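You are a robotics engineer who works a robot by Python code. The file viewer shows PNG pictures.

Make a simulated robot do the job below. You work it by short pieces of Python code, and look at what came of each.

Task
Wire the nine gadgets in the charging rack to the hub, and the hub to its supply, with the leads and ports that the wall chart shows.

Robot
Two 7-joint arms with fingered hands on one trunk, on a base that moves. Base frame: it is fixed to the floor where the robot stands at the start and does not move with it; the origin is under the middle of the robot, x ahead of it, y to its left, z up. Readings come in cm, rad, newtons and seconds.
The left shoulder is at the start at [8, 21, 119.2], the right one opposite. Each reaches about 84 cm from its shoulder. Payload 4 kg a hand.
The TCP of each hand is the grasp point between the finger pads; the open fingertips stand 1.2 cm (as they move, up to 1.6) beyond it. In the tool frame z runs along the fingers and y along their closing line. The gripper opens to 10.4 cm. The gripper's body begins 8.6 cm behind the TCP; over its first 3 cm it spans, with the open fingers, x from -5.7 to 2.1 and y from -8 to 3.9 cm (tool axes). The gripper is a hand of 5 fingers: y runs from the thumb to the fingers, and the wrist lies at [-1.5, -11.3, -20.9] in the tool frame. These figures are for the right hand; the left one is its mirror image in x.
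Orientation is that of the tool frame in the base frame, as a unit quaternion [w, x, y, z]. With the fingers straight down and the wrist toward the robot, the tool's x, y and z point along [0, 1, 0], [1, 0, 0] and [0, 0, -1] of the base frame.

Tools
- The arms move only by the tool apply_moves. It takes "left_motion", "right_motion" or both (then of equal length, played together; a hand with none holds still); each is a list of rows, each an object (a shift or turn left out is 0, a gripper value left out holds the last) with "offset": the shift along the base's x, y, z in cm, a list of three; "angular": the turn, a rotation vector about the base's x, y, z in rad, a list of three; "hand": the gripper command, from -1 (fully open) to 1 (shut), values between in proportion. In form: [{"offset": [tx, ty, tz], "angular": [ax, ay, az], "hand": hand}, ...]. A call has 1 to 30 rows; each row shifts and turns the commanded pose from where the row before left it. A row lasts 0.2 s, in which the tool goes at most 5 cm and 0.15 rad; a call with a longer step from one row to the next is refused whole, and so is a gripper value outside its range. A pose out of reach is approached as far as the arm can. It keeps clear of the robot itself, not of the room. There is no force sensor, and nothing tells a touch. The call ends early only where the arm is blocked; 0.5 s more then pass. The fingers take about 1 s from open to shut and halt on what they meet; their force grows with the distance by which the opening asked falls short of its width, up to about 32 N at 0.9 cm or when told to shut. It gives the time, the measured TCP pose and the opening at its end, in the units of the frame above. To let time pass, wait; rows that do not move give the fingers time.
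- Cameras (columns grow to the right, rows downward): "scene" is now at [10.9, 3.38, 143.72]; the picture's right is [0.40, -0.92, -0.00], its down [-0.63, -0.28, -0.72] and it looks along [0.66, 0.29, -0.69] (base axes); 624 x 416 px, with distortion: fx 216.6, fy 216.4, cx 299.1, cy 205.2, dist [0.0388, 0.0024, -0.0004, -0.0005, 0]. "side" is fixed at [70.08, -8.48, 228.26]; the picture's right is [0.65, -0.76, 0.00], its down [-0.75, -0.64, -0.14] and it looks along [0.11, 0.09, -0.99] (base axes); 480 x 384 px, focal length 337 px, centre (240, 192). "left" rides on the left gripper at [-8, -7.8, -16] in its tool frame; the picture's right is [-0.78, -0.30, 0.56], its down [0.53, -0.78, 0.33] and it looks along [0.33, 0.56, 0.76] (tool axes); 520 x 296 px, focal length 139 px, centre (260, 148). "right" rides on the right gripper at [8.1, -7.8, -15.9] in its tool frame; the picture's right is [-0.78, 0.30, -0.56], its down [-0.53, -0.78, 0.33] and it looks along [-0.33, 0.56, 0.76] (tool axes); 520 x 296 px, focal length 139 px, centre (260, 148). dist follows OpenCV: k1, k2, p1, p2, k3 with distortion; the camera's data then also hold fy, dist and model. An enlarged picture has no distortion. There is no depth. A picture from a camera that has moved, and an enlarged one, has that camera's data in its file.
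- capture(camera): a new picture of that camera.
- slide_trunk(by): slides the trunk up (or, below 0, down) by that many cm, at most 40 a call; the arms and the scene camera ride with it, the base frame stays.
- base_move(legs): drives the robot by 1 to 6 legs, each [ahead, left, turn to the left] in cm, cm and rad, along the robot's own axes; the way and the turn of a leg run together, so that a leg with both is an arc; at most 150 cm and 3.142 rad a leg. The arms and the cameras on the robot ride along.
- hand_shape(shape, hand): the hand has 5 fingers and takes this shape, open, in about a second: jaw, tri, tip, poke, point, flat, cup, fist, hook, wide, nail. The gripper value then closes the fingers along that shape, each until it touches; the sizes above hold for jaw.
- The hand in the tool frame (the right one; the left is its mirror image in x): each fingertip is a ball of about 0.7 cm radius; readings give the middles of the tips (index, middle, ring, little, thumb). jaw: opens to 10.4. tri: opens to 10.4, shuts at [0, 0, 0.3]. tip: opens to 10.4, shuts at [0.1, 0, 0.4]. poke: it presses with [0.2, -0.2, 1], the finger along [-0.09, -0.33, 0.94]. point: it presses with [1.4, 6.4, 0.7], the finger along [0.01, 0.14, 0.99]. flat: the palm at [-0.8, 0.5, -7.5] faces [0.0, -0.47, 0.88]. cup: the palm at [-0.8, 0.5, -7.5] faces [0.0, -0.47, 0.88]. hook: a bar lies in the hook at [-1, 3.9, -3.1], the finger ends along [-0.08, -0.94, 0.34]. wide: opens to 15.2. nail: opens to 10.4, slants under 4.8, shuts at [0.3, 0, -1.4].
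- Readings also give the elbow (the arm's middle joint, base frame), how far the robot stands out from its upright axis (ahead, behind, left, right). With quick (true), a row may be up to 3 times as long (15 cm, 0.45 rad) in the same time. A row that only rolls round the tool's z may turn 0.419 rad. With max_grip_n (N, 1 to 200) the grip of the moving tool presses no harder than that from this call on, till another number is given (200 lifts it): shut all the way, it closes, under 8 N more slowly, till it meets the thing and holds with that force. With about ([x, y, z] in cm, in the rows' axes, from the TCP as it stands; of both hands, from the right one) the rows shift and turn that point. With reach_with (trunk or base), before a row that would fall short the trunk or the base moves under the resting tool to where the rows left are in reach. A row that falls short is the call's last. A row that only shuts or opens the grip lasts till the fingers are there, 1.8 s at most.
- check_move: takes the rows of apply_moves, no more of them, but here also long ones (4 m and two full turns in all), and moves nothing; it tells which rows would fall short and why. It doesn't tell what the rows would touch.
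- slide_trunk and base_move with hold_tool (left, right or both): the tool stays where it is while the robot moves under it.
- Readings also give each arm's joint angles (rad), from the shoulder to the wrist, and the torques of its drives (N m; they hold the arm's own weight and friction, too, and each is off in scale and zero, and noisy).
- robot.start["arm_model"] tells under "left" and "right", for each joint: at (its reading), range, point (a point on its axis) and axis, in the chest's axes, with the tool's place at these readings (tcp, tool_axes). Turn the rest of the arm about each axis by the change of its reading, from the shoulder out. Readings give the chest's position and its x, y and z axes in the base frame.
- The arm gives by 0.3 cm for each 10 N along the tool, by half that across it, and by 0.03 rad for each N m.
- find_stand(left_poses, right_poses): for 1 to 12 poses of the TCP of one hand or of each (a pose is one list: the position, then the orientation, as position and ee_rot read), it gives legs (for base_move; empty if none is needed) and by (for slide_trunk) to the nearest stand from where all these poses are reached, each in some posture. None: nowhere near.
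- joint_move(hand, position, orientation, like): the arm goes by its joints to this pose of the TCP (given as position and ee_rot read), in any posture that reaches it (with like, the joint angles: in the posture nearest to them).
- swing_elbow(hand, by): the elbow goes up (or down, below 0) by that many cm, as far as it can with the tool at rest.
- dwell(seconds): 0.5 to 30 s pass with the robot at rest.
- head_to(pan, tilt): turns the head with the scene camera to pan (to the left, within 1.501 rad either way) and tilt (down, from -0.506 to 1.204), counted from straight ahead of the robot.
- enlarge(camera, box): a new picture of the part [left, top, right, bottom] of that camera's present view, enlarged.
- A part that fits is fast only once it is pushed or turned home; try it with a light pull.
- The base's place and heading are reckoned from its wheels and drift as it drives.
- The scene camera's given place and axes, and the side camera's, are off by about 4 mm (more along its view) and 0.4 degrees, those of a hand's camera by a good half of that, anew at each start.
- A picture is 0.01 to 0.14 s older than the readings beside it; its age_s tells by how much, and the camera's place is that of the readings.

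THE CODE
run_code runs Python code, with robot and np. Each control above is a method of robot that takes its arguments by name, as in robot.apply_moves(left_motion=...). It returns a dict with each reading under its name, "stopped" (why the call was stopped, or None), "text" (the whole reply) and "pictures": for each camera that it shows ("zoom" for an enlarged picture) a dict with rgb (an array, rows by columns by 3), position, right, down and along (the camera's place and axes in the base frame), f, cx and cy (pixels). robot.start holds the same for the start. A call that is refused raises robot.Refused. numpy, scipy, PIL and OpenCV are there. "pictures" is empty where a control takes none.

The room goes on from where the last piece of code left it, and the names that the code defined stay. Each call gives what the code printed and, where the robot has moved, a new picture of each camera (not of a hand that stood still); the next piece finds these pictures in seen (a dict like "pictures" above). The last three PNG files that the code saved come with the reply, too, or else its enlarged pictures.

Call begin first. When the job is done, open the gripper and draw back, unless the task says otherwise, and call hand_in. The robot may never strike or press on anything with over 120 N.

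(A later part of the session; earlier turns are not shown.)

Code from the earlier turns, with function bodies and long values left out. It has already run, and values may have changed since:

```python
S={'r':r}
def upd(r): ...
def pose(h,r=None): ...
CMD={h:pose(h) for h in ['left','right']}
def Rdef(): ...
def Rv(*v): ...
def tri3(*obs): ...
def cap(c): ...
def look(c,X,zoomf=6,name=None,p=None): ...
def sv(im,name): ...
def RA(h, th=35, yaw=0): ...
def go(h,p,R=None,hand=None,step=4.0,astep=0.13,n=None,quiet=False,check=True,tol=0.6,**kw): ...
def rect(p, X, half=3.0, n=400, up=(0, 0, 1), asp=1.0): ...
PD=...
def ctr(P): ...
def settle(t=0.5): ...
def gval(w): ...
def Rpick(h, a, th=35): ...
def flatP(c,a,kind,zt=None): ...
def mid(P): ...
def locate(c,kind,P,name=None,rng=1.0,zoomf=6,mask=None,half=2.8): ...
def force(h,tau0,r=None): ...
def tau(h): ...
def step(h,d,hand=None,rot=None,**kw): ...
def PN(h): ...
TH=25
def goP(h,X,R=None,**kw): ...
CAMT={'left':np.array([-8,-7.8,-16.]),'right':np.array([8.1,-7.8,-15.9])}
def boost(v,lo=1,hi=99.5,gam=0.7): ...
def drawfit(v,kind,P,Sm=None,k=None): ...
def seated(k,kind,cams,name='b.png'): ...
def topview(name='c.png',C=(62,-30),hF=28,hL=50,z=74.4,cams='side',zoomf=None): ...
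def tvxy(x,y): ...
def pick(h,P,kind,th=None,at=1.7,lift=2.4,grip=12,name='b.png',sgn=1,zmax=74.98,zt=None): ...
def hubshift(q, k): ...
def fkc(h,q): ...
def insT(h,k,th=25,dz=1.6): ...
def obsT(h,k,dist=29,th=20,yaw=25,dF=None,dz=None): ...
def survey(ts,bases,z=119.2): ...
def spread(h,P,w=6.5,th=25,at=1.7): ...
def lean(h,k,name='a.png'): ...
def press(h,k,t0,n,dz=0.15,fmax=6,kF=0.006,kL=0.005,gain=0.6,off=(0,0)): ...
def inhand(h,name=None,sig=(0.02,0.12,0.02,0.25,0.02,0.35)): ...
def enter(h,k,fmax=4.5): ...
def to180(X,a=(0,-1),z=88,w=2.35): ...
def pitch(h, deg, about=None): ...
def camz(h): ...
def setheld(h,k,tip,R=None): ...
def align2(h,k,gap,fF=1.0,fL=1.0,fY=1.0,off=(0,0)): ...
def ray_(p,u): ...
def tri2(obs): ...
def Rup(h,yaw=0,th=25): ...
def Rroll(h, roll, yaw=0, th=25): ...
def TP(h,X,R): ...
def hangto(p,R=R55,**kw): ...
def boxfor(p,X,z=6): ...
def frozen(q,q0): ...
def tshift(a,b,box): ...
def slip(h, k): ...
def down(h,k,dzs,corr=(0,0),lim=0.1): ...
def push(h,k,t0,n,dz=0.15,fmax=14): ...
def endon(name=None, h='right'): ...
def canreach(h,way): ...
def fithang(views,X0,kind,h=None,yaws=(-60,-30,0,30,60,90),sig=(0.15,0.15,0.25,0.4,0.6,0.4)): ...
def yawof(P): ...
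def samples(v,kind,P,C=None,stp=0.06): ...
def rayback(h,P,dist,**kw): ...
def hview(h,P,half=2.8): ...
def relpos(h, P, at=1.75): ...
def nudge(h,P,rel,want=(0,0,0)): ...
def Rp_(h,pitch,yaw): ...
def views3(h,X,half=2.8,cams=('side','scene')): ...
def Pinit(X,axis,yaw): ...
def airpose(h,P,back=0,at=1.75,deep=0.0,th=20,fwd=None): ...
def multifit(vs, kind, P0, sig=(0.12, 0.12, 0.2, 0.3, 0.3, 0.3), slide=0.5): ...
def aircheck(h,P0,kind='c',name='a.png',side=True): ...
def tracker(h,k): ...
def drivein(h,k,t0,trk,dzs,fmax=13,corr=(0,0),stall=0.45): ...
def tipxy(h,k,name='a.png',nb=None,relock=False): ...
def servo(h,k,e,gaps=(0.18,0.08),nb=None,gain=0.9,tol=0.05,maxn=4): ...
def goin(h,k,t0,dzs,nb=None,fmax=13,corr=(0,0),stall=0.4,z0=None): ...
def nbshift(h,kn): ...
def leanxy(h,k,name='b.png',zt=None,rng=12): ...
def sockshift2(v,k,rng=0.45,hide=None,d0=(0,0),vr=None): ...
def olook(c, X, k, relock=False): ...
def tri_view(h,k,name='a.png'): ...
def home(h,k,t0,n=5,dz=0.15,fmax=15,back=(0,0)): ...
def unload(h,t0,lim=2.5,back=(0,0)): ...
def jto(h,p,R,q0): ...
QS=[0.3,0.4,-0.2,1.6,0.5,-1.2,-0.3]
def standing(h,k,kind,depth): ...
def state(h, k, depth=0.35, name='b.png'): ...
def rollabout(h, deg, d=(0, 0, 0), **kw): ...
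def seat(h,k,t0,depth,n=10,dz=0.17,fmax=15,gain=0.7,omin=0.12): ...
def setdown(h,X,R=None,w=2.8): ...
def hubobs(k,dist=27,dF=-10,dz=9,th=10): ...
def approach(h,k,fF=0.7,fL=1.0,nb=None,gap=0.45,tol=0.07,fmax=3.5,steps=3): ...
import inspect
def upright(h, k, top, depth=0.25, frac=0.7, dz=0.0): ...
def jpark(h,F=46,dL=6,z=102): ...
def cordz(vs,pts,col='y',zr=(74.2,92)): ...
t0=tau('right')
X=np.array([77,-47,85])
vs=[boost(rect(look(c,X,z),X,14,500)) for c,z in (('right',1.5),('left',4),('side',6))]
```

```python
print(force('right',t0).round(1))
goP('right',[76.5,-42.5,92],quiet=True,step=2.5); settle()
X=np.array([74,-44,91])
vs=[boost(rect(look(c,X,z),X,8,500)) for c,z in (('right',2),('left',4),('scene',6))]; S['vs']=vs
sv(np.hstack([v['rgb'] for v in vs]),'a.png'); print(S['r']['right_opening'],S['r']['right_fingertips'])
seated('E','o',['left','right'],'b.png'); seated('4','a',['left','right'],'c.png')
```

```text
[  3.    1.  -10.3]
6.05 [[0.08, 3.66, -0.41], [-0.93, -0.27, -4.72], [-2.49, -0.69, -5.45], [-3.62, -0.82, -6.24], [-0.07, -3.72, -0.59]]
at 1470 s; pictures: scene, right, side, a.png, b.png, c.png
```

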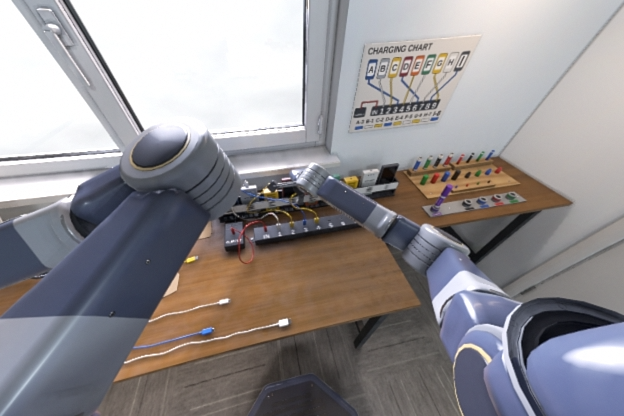

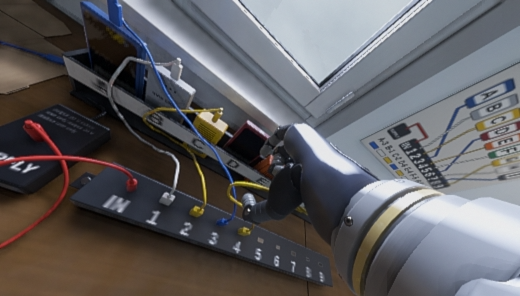

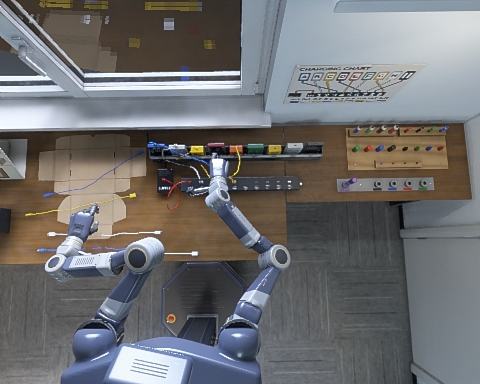

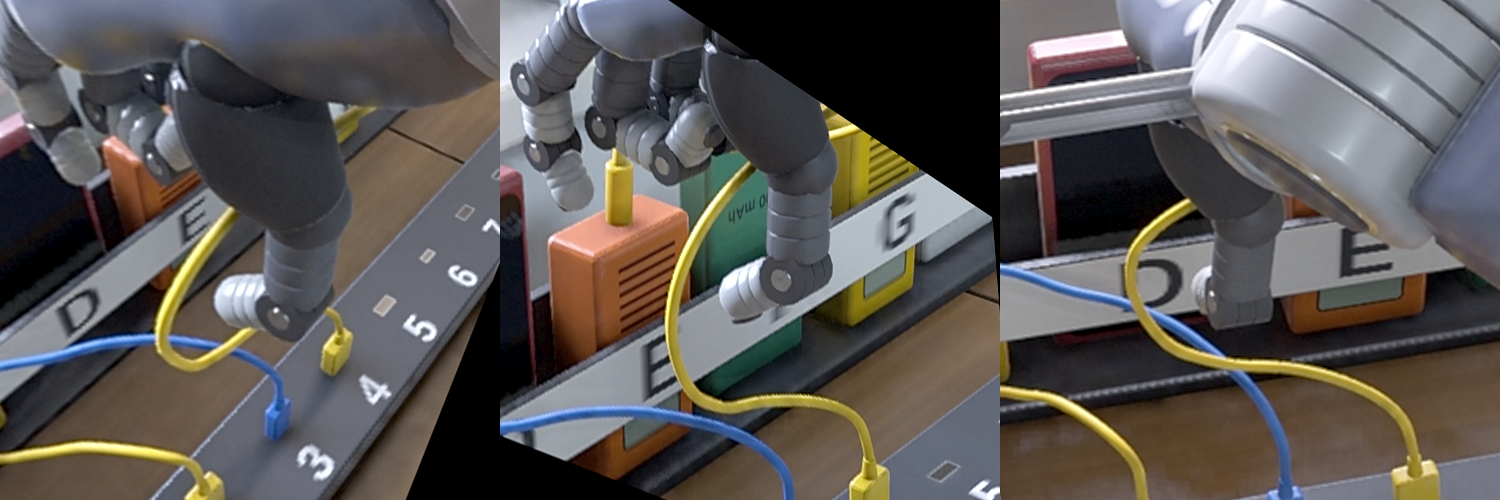

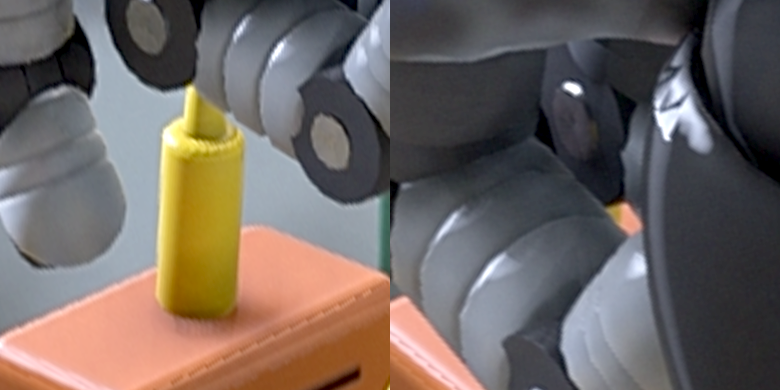

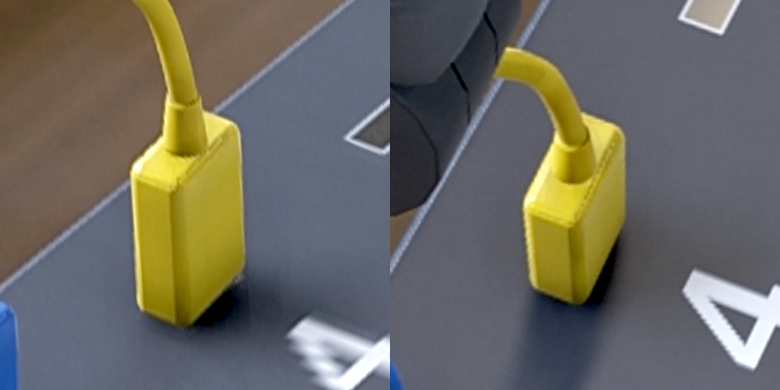

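```python
step('right',[-1.5,0,1.0])
r=upd(robot.hand_shape(shape='jaw',hand='right')); settle()
X=np.array([74,-44,91])
vs=[boost(rect(look(c,X,z),X,11,500)) for c,z in (('right',1.5),('left',3.5),('scene',6))]; S['vs']=vs
sv(np.hstack([v['rgb'] for v in vs]),'a.png'); print(S['r']['right_opening'],S['r']['right_fingertips'])
```

```text
10.28 [[0.6, 5.66, 0.42], [-1.11, 5.96, 0.43], [-2.82, 5.98, -0.09], [-4.27, 5.69, -1.92], [-0.08, -5.97, 0.24]]
at 1472 s; pictures: scene, right, side, a.png
```

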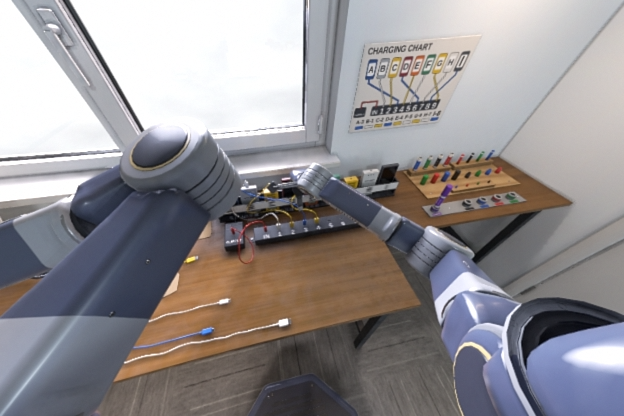

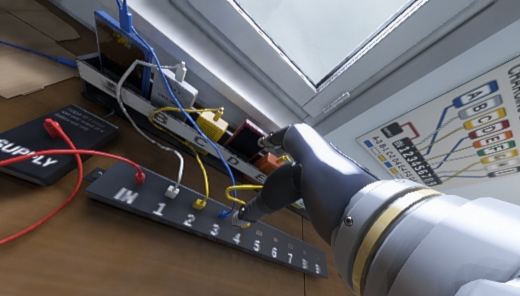

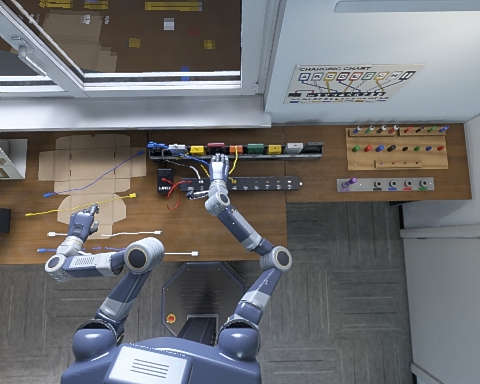

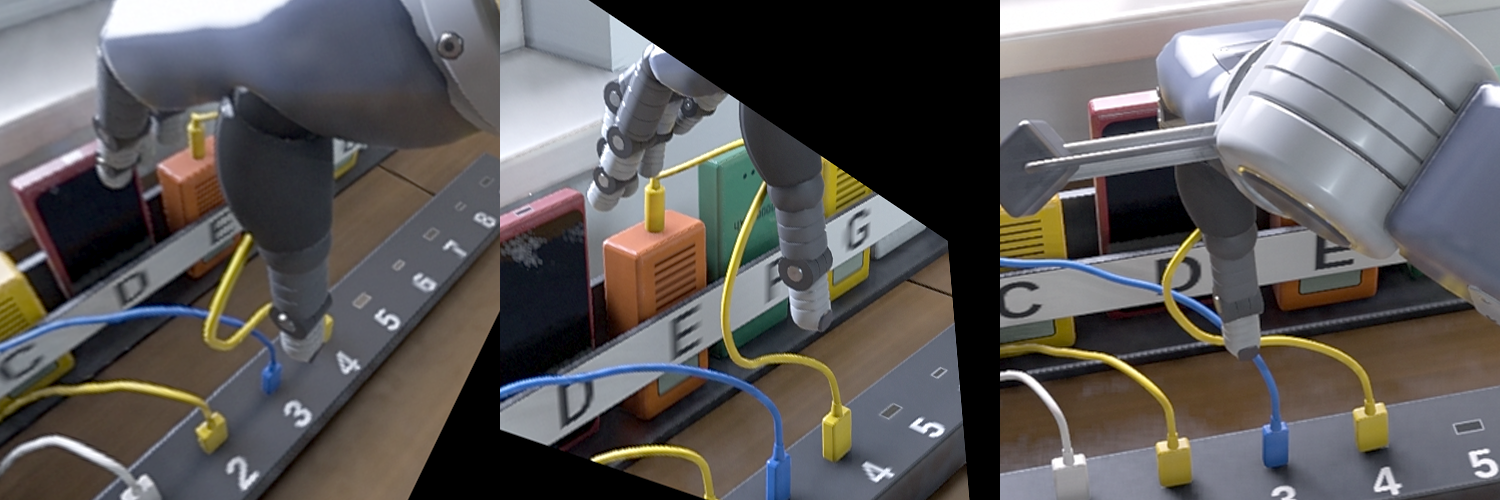

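```python
step('right',[3,2,0.5],n=3); step('right',[2,0,4],n=3); settle()
X=np.array([74,-45,87])
vs=[boost(rect(look(c,X,z),X,11,500)) for c,z in (('right',1.5),('left',3.5),('scene',6))]; S['vs']=vs
sv(np.hstack([v['rgb'] for v in vs]),'a.png')
```

```text
at 1475 s; pictures: scene, right, side, a.png
```

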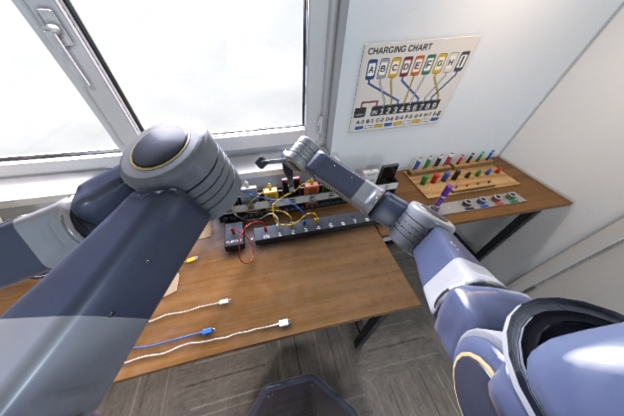

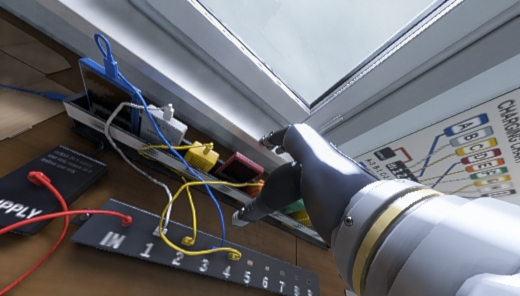

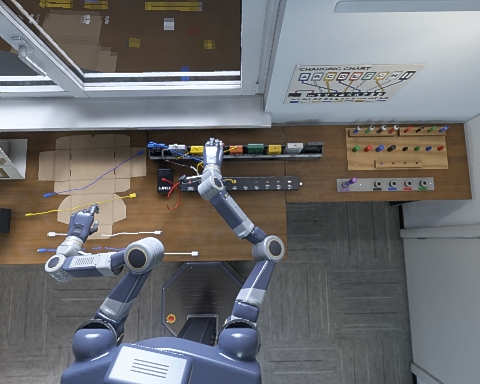

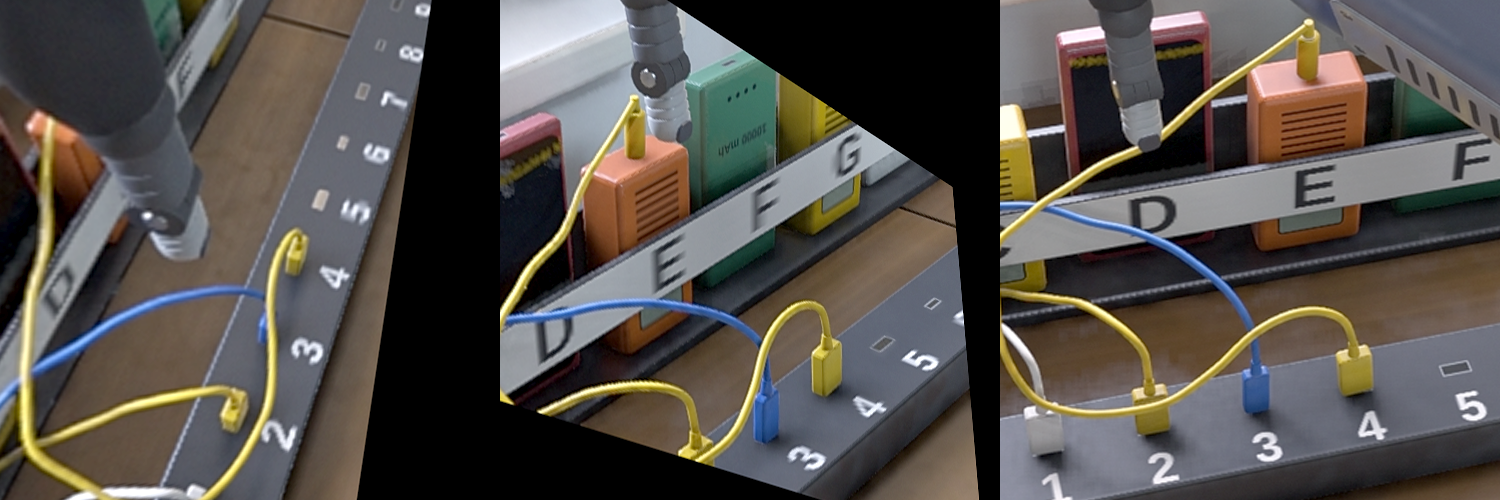

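```python
step('right',[-4,-2,7],n=3); step('right',[-14,-6,0],n=4)
r=upd(robot.hand_shape(shape='nail',hand='right'))
jpark('right',F=44,dL=8,z=104)
print(S['r']['left_joint angles'],S['r']['left_elbow'])
r=upd(robot.swing_elbow(hand='left',by=-40)); print(r['text'][:200]); print(S['r']['left_joint angles'],S['r']['left_elbow'])
```

```text
right p [ 53.463 -59.927 103.9  ] err [-0.081 -0.015 -0.1  ] rot err deg [ 0.27  -0.022  0.027] open 10.41 q [ 1.536  0.873 -1.101  2.229  1.014 -1.314  0.134]
[-0.452, 1.854, 1.703, 2.142, -0.791, -1.621, -1.922] [48.4, 9.74, 127.84]
time_s: 1482.9
left_position: [41.68, 37.04, 103.93]
left_ee_rot: [0.08, 0.471, 0.865, 0.151]
left_opening: 2.92
left_shape: nail
left_fingertips: [[-0.19, 2.1, -1.47], [0.89, -0.35, -4.78], [2.43, -0
[0.155, 0.583, 0.513, 2.14, 0.442, -1.901, -0.55] [30.41, 15.07, 93.12]
at 1483 s; pictures: scene, right, side
```

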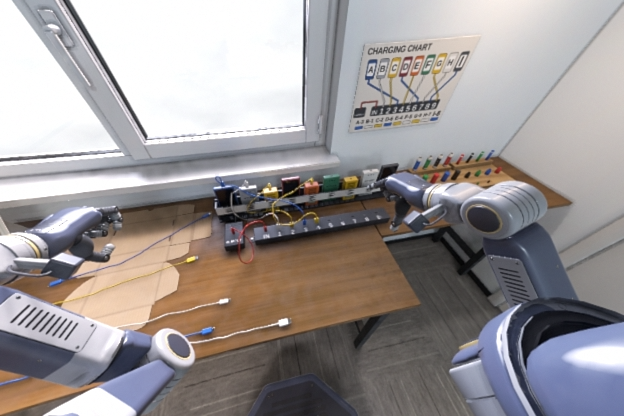

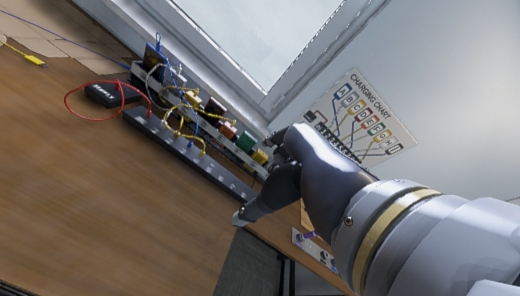

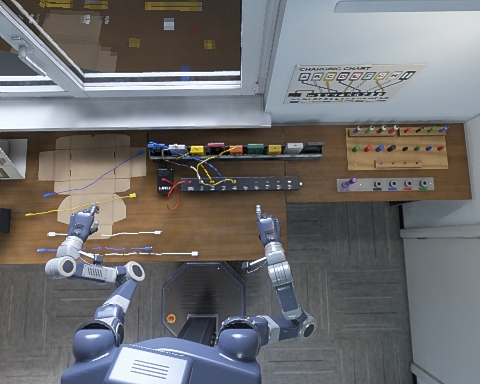

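```python
jpark('left',F=47,dL=8,z=104)
topview('c.png',C=(55,-10),hF=22,hL=60)
R=Rpick('right',(0,1),TH)
print(canreach('right',[([41.3,-38,88],R),([41.3,-32.5,74.8],R)]))
for r_ in (0,30,60): print(canreach('right',[([41.3,-38,88],R),([41.3,-32.5,74.8],R),([48,-32,95],R),([55,-30,120],Rroll('right',r_,45)),([55,-30,135],Rroll('right',r_,45))]))
```

```text
left p [ 56.569   0.28  103.98 ] err [ 0.025  0.192 -0.02 ] rot err deg [ 0.058 -0.156 -0.198] open 2.92 q [ 1.492  0.897 -1.089  2.142  0.993 -1.276  0.12 ]
(True, 'every row is in reach\nright fingertips at the last pose, as now bent (base frame): [[56.9, 7.0, 73.2], [54.3, 0.7, 77.3], [55.3, -0.8, 77.3], [56.0, -1.9, 77.4]')
(True, 'every row is in reach\nright fingertips at the last pose, as now bent (base frame): [[55.5, 15.7, 134.5], [61.6, 11.4, 137.4], [61.9, 11.3, 139.1], [62.1, 11.3, ')
(True, 'every row is in reach\nright fingertips at the last pose, as now bent (base frame): [[56.1, 15.7, 137.5], [62.8, 11.4, 136.9], [63.9, 11.3, 138.3], [64.7, 11.2, ')
(True, 'every row is in reach\nright fingertips at the last pose, as now bent (base frame): [[58.0, 15.6, 139.8], [63.5, 11.3, 135.8], [65.2, 11.2, 136.5], [66.3, 11.1, ')
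at 1486 s; pictures: scene, side, c.png
```

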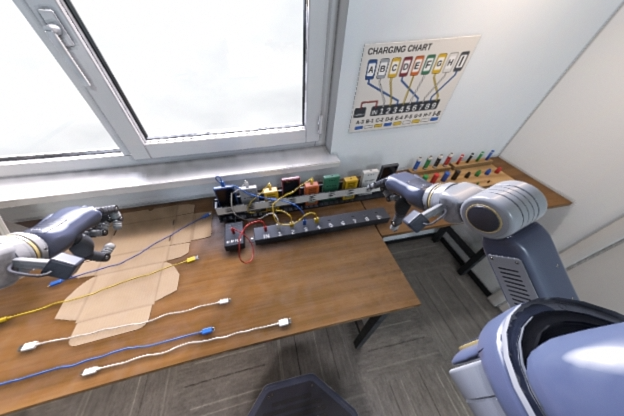

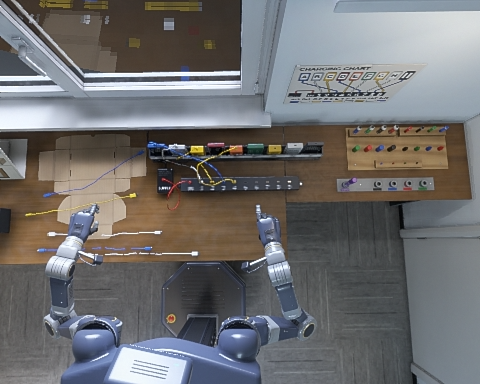

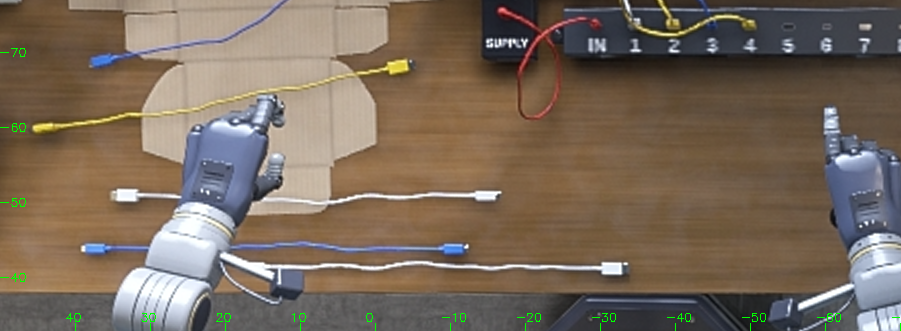

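```python
def prepick2(h,c,a,kind,sgn=-1,back=4.5,up=3.5,rng=1.0,name='a.png'):
    P=flatP(c,a,kind); a=P[1][:,2]; R=Rpick(h,a*sgn,TH)
    go(h,mid(P)-a*sgn*back+[0,0,up+0.5]-R@PN(h),R,hand=gval(PD[kind]['W']+1.1)); settle()
    return locate(h,kind,P,name,rng=rng)
c=tvxy(612,269); print(c)
step('right',[0,0,0],hand=gval(2.7))
goP('right',[44,-40,90],Rpick('right',(0,1),TH),quiet=True)
P=prepick2('right',c,(0,-1),'a')
```

```text
[ 41.133 -31.6  ]
right p [ 41.177 -35.598  76.98 ] err [ 0.044  0.089 -0.063] rot err deg [-0.056 -0.049  0.193] open 2.64 q [ 1.426  0.799 -2.564  2.065 -0.215 -0.834  1.634]
plug mid [ 41.293 -31.58   74.45 ] dir deg -90.1 [(156, 0.005, 0.95)]
at 1493 s; pictures: scene, right, side, a.png
```

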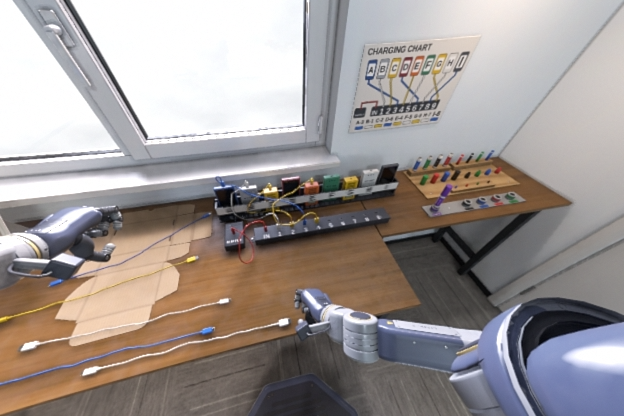

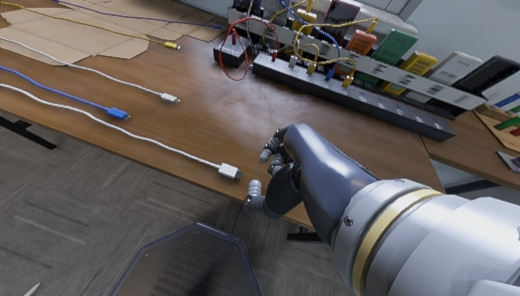

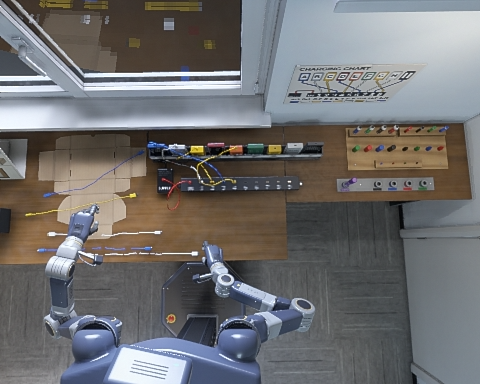

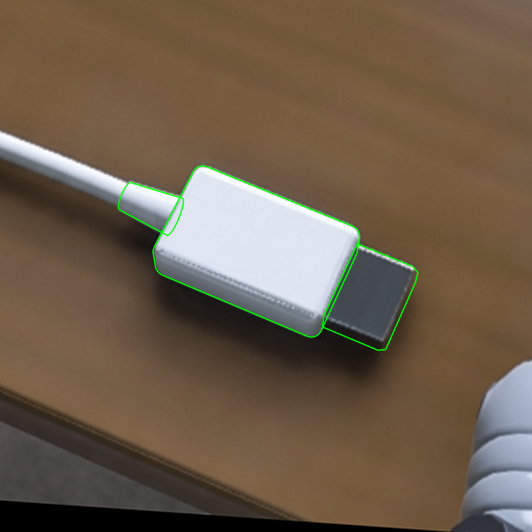

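```python
ok=pick('right',P,'a',at=1.5,grip=7,sgn=-1); print(ok, S['r']['right_joint angles'])
R=CMD['right'][1]
print(canreach('right',[([42,-28,95],R),([44,-22,112],Rroll('right',45,45)),([47,-22,127],Rroll('right',20,45)),([55,-30,135],Rroll('right',20,45))]))
```

```text
touch at [ 41.267 -31.378  74.89 ] aim [ 41.293 -31.38   74.85 ] [-0.7 -2.1  4.8]
opening 1.21 1.21 [0.29, 1.16, -1.32] [0.27, -1.5, -1.53]
True [1.342, 0.614, -2.529, 1.969, -0.262, -0.923, 1.606]
(True, 'every row is in reach\nright fingertips at the last pose, as now bent (base frame): [[60.1, 14.0, 135.3], [62.5, 10.8, 137.3], [63.3, 10.8, 138.9], [63.8, 10.7, ')
at 1501 s; pictures: scene, right, side, b.png
```

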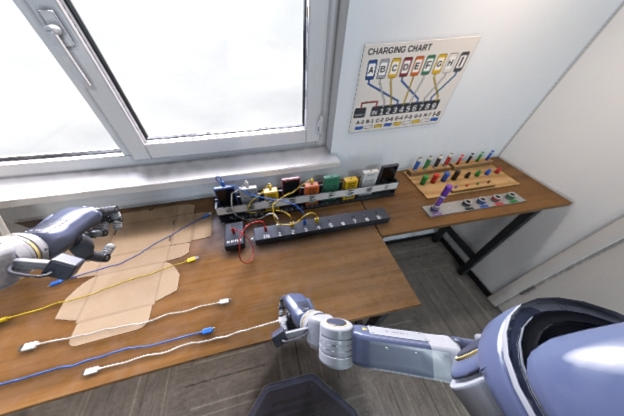

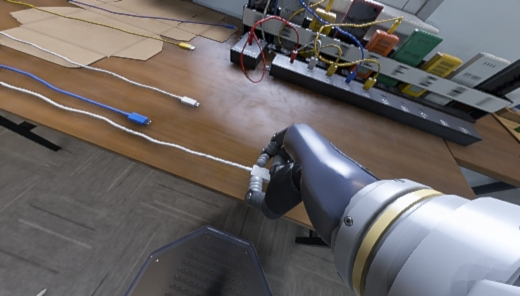

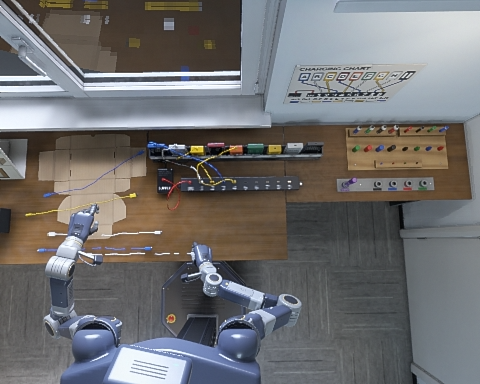

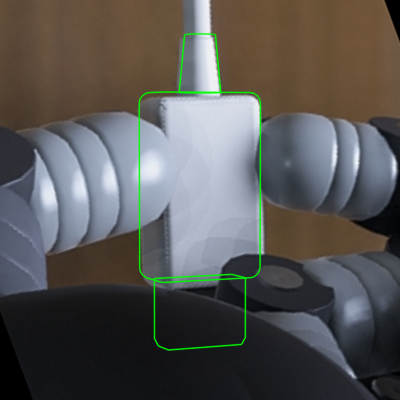

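```python
R=CMD['right'][1]
way=[([42,-28,95],R),([44,-22,112],Rroll('right',45,45)),([48,-22,127],Rroll('right',10,35)),([56,-32,137],RA('right',20,10))]
ok=canreach('right',way); print(ok)
if ok[0]:
    for w in way: goP('right',*w,quiet=True); print(S['r']['right_opening'],S['r']['right_joint angles'])
    upd(robot.dwell(seconds=3))
    X=np.array([56,-32,89.]); sv(np.hstack([boost(rect(look(c,X,z),X,10,500))['rgb'] for c,z in (('left',3),('scene',4),('side',6))]),'a.png')
```

```text
(True, 'every row is in reach\nright fingertips at the last pose, as now bent (base frame): [[62.5, 13.9, 136.9], [61.8, 10.2, 139.4], [61.9, 10.0, 141.1], [61.9, 9.8, 1')
1.12 [1.03, -0.157, -1.777, 2.325, -0.269, -1.585, 0.707]
1.15 [0.85, 1.129, -1.679, 2.08, -0.204, 0.314, 0.677]
1.09 [0.592, 1.705, -0.993, 1.97, -1.415, 0.705, 2.192]
1.11 [0.59, 1.834, -0.681, 1.77, -1.686, 1.204, 2.297]
at 1517 s; pictures: scene, right, side, a.png
```

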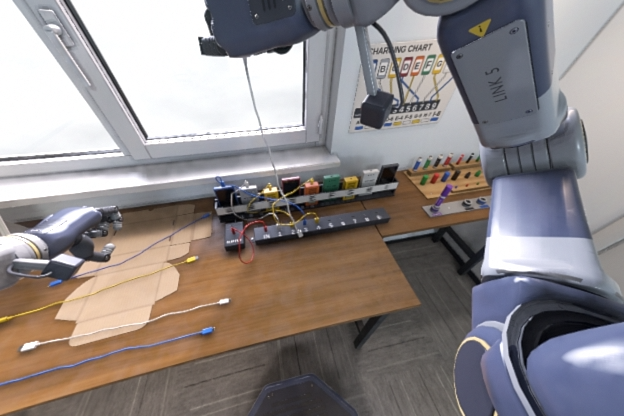

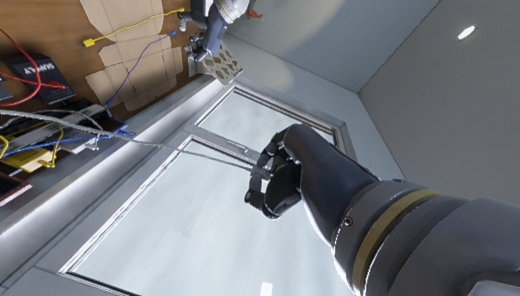

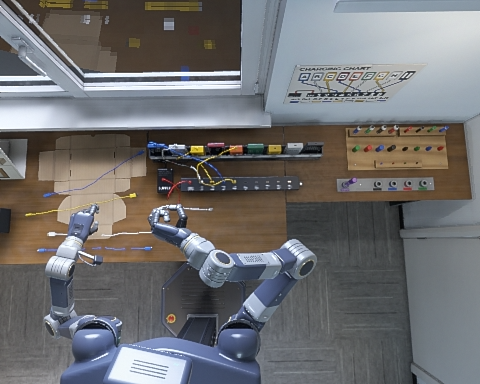

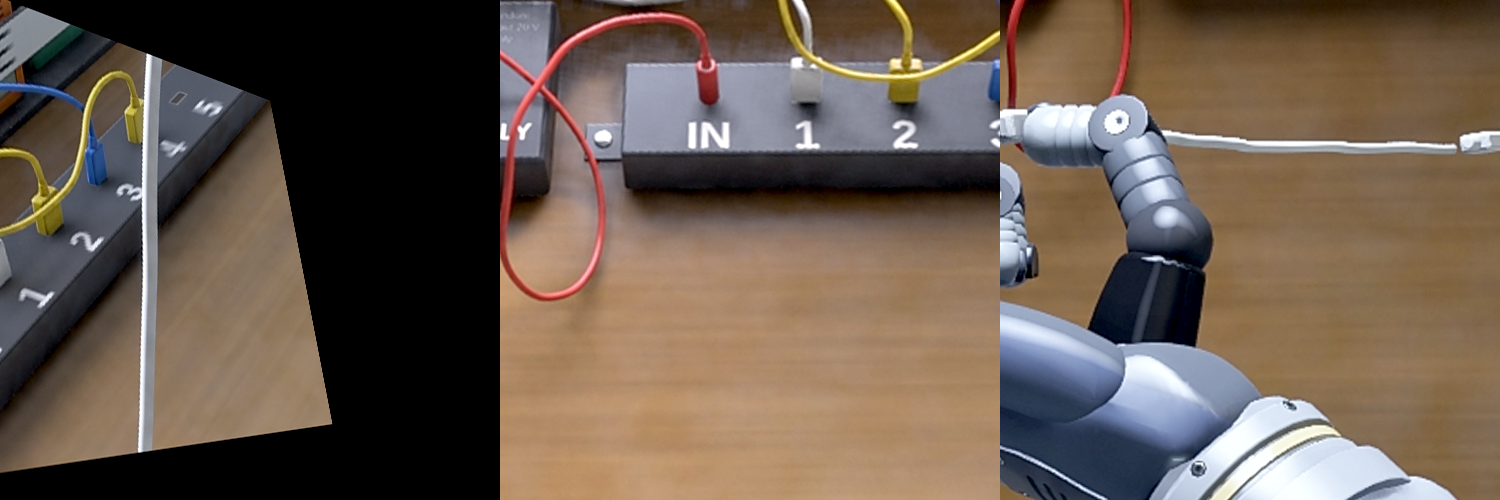

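```python
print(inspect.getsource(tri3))
upd(robot.dwell(seconds=4))
ps=cap('scene'); pd_=cap('side')
X=tri3([ps,pd_],[(301,235),(209,209)]) if False else None
X=np.array([57,-40,89.]); vs=[boost(rect(look(c,X,z),X,10,500)) for c,z in (('right',4),('scene',4),('side',6))]; S['vs']=vs
sv(np.hstack([v['rgb'] for v in vs]),'a.png')
```

```text
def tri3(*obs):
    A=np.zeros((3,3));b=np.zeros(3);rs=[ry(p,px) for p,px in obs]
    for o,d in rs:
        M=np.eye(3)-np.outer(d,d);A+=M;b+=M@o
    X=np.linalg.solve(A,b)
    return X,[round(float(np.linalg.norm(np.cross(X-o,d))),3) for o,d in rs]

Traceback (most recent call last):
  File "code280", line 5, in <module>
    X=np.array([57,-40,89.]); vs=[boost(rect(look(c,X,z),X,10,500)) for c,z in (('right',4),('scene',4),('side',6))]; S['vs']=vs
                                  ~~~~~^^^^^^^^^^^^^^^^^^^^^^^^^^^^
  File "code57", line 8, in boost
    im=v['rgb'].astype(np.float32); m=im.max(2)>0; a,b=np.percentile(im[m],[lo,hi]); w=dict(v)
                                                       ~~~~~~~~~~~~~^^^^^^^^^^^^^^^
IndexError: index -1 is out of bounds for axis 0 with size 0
at 1524 s; pictures: scene, side, 4099_zoom.png
```

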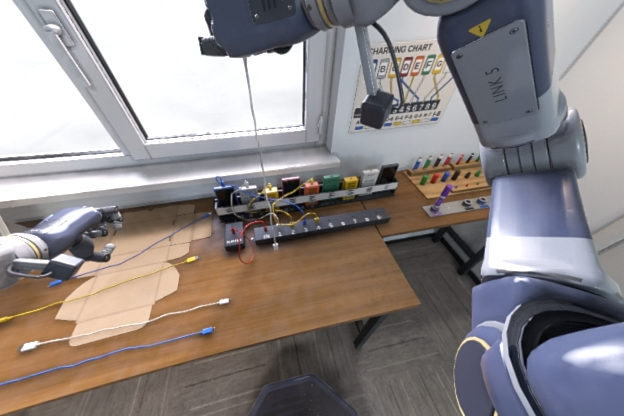

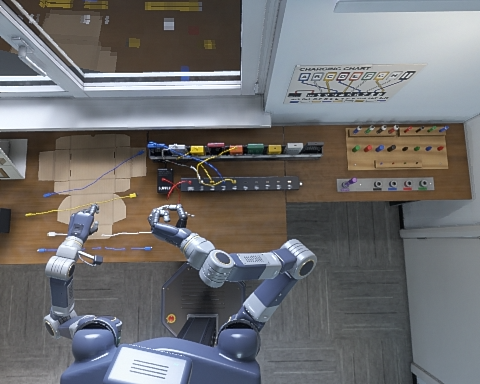

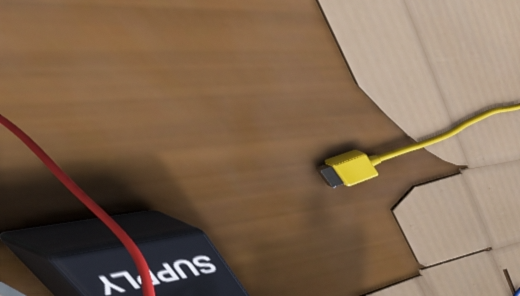

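```python
upd(robot.dwell(seconds=8))
X=np.array([56,-32,87.]); ims=[]
for i in range(3):
    vs=[boost(rect(look(c,X,z),X,7,350)) for c,z in (('left',3),('scene',5),('side',6))]; ims.append(np.hstack([v['rgb'] for v in vs])); upd(robot.dwell(seconds=0.5))
S['vs']=vs; sv(np.vstack(ims),'a.png')
```

```text
at 1533 s; pictures: scene, side, a.png
```

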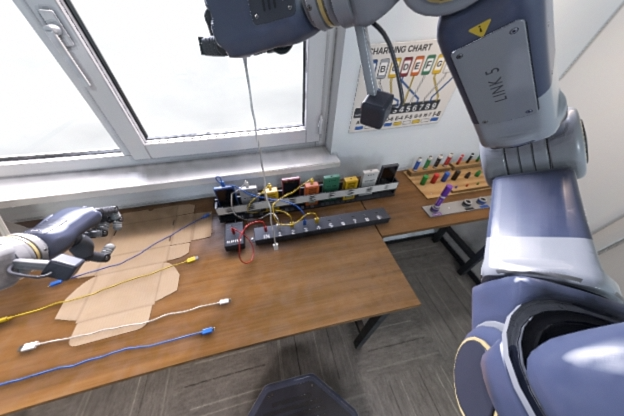

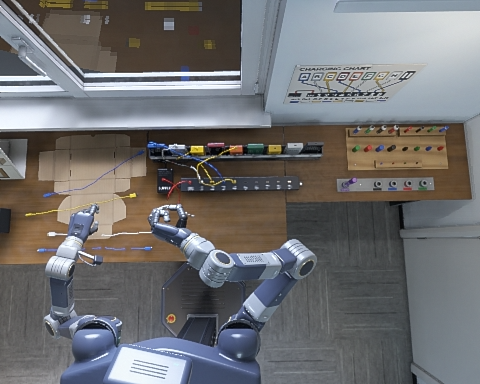

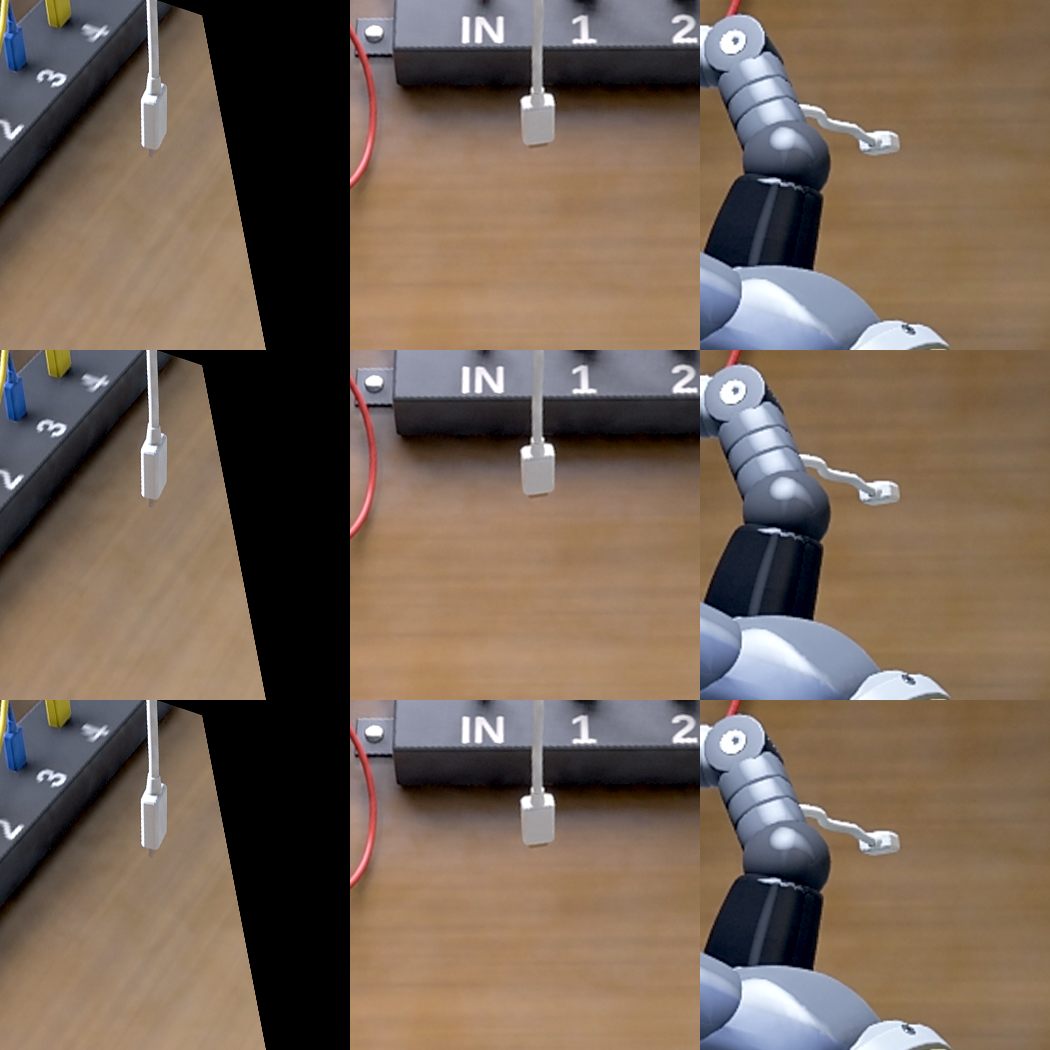

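```python
X,e=tri3((vs[0],(153,148)),(vs[1],(188,143)),(vs[2],(182,143))); print(X,e)
v3=views3('left',X+[0,0,1.2])
P,Sm=multifit(v3,'c',Pinit(X,[0,0,-1],3))
sv(np.hstack([drawfit(v,'c',P,s) for v,s in zip(v3,Sm)]),'a.png')
CMDl=CMD['left']
p,R=rayback('left',P,7,th=18,fwd=[1,0,0]); print(p,R[:,2])
step('left',[0,0,0],hand=gval(2.6))
ok=jto('left',p+[-3,6,3],R,QS)
```

```text
[ 57.193 -32.466  87.548] [0.013, 0.093, 0.092]
at [ 57.17 -32.53  87.97] axis [ 0.01 -0.01 -1.  ] yaw 6.2 [(134, 0.99), (72, 0.93), (123, 0.98)]
[ 52.052 -30.19   88.295] [ 0.949  0.1   -0.298]
left p [ 49.05  -24.176  91.26 ] err [-0.003  0.014 -0.035] rot err deg [-0.025 -0.078  0.108] open 2.62 q [-0.422 -0.585 -0.037  2.204  0.312 -0.295 -1.716]
at 1539 s; pictures: scene, left, side, a.png
```

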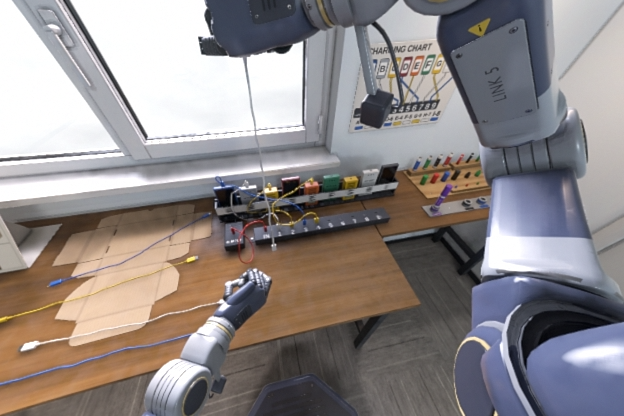

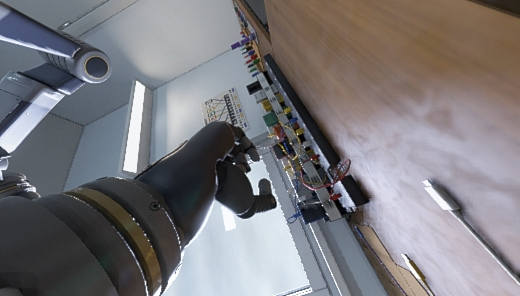

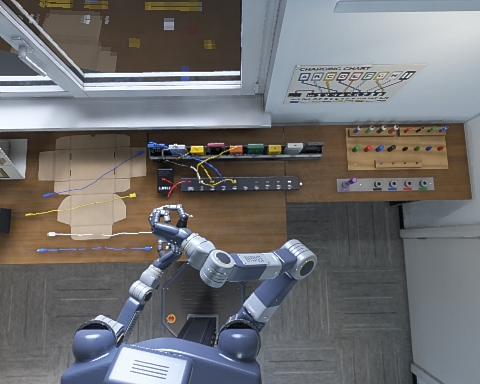

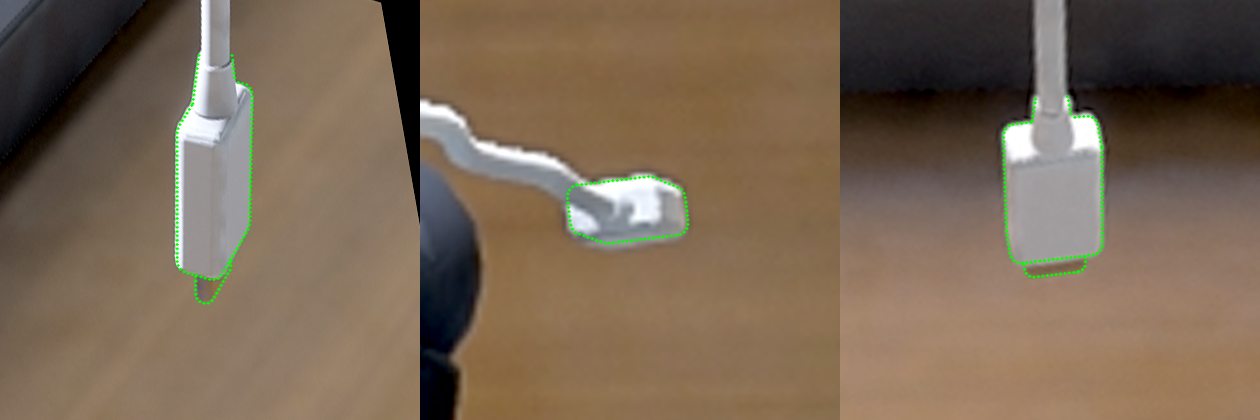

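```python
print(S['r']['left_elbow'])
go('left',*rayback('left',P,4,th=18,fwd=[1,0,0])); settle()
v3=views3('left',ctr(P))
P,Sm=multifit(v3,'c',P)
sv(np.hstack([drawfit(v,'c',P,s) for v,s in zip(v3,Sm)]),'a.png')
```

```text
[2.79, -2.14, 95.33]
left p [ 54.971 -31.123  88.98 ] err [0.133 0.047 0.161] rot err deg [-0.025 -0.078  0.108] open 2.62 q [-0.115 -0.271 -0.424  1.941 -0.009 -0.353 -1.48 ]
at [ 57.14 -31.94  88.  ] axis [ 0.    0.01 -1.  ] yaw 4.2 [(147, 0.92), (71, 0.66), (83, 0.82)]
at 1541 s; pictures: scene, left, side, a.png
```

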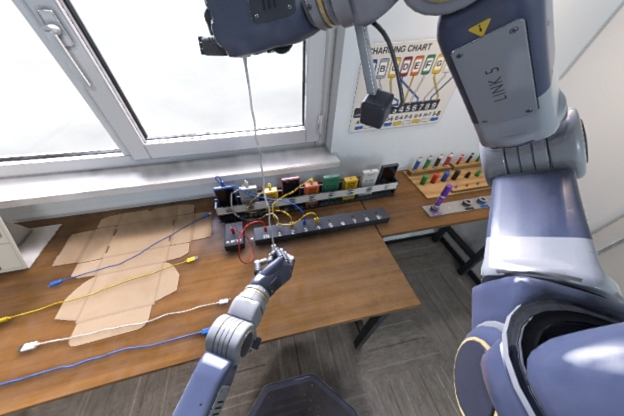

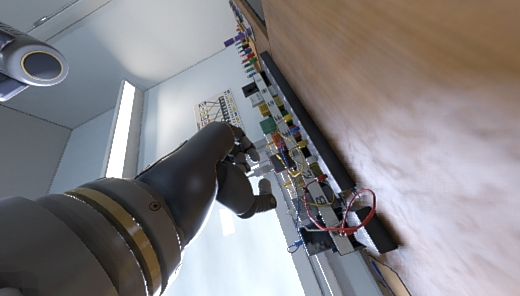

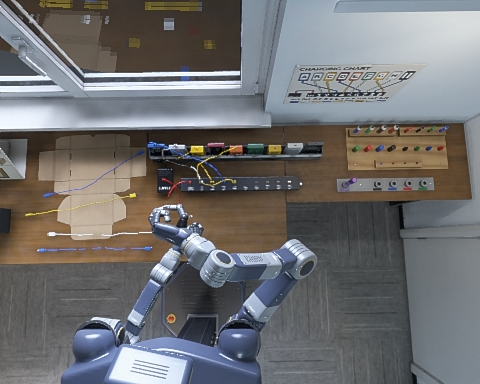

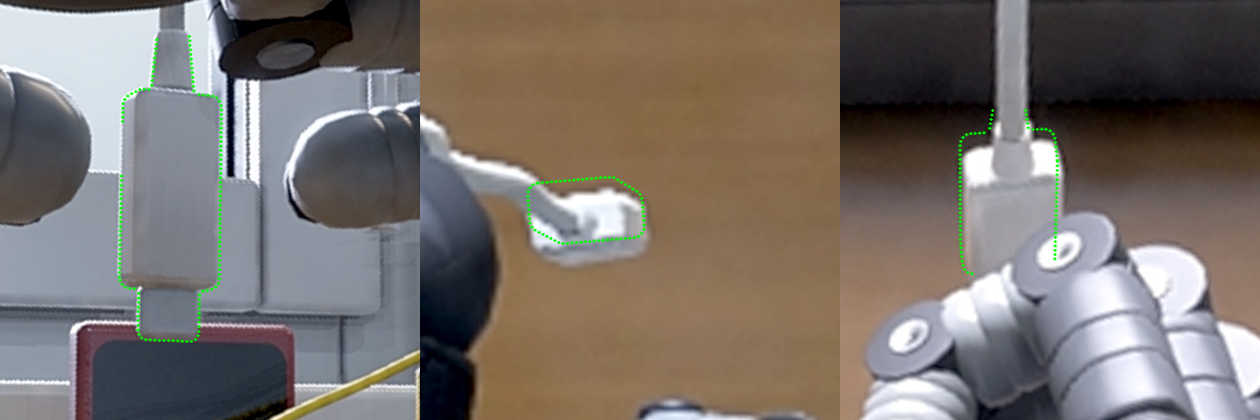

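```python
upd(robot.dwell(seconds=3))
v3=views3('left',ctr(P))
P,Sm=multifit(v3,'c',(P[0]+[-0.2,0,0],P[1]))
sv(np.hstack([drawfit(v,'c',P,s) for v,s in zip(v3,Sm)]),'b.png')
go('left',*rayback('left',P,0.5,th=18,fwd=[1,0,0]),step=1.2); upd(robot.dwell(seconds=2))
P2,rel=aircheck('left',P)
```

```text
at [ 57.23 -31.96  88.  ] axis [ 0.12  0.02 -0.99] yaw 3.9 [(176, 0.66), (69, 0.86), (87, 0.87)]
left p [ 58.044 -31.805  89.55 ] err [ 0.047  0.032 -0.002] rot err deg [-0.189  0.027 -0.036] open 2.62 q [-0.239 -0.175 -0.286  1.845  0.164 -0.274 -1.676]
own fit [(160, 0.99)] rel [-0.12  0.47  0.84]
at 1547 s; pictures: scene, left, side, b.png, a.png
```

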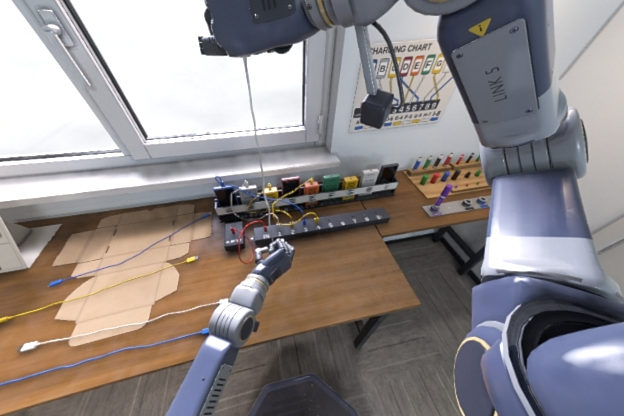

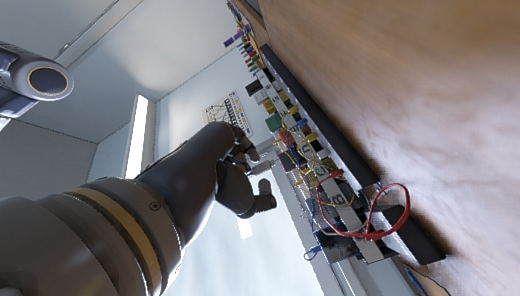

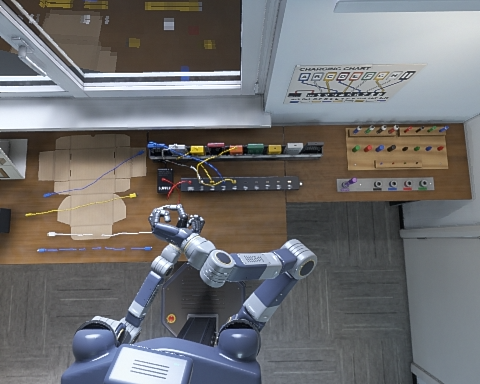

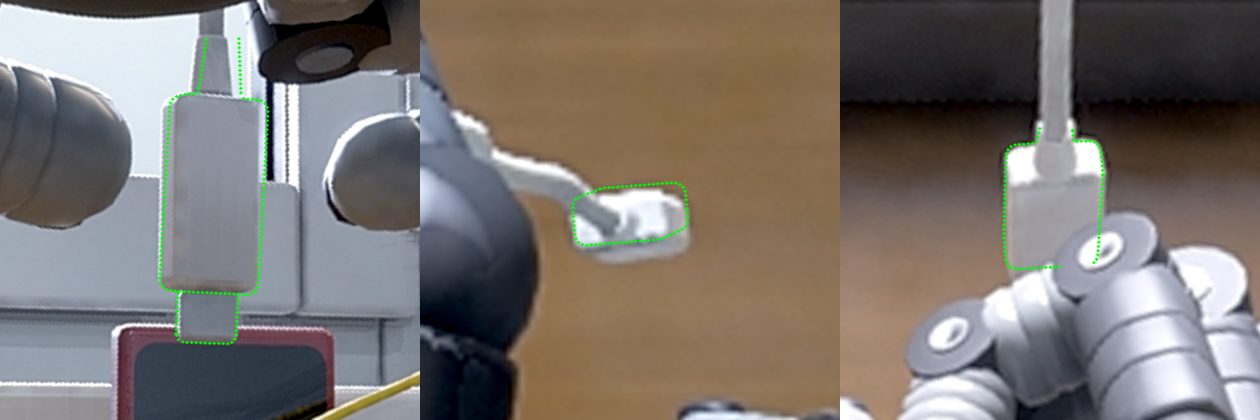

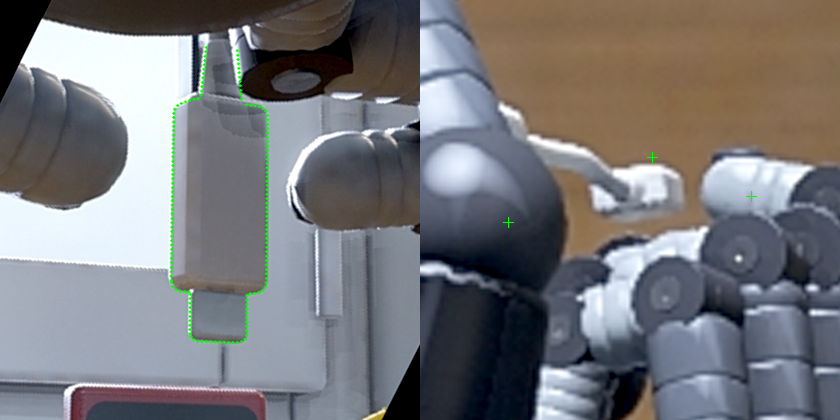

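```python
def alongray(h,P,d):
    p,R=pose(h); r=ctr(P)-(p+R@CAMT[h]); r/=np.linalg.norm(r); return (P[0]+r*d,P[1])
P3=alongray('left',P2,-0.75); print(relpos('left',P3),P3[1][:,2],yawof(P3))
c=P3[0]-P3[1][:,2]*1.75; P3=Pinit(c+[0,0,-1.75],[0,0,-1],5)
go('left',*airpose('left',P3,th=19,fwd=[1,0,0],back=0.1),step=1.2,astep=0.05); upd(robot.dwell(seconds=3))
P2,rel=aircheck('left',P3); print(P2[1][:,2])
```

```text
[-0.028  0.146  0.175] [ 0.094 -0.026 -0.995] 6.897792571370923
left p [ 58.171 -32.02   89.45 ] err [ 0.088 -0.006  0.044] rot err deg [-0.169  0.028 -0.098] open 2.62 q [-0.175 -0.12  -0.36   1.888  0.068 -0.466 -1.475]
own fit [(161, 0.99)] rel [-0.17 -0.    0.69]
[ 0.007  0.008 -1.   ]
at 1551 s; pictures: scene, left, side, a.png
```

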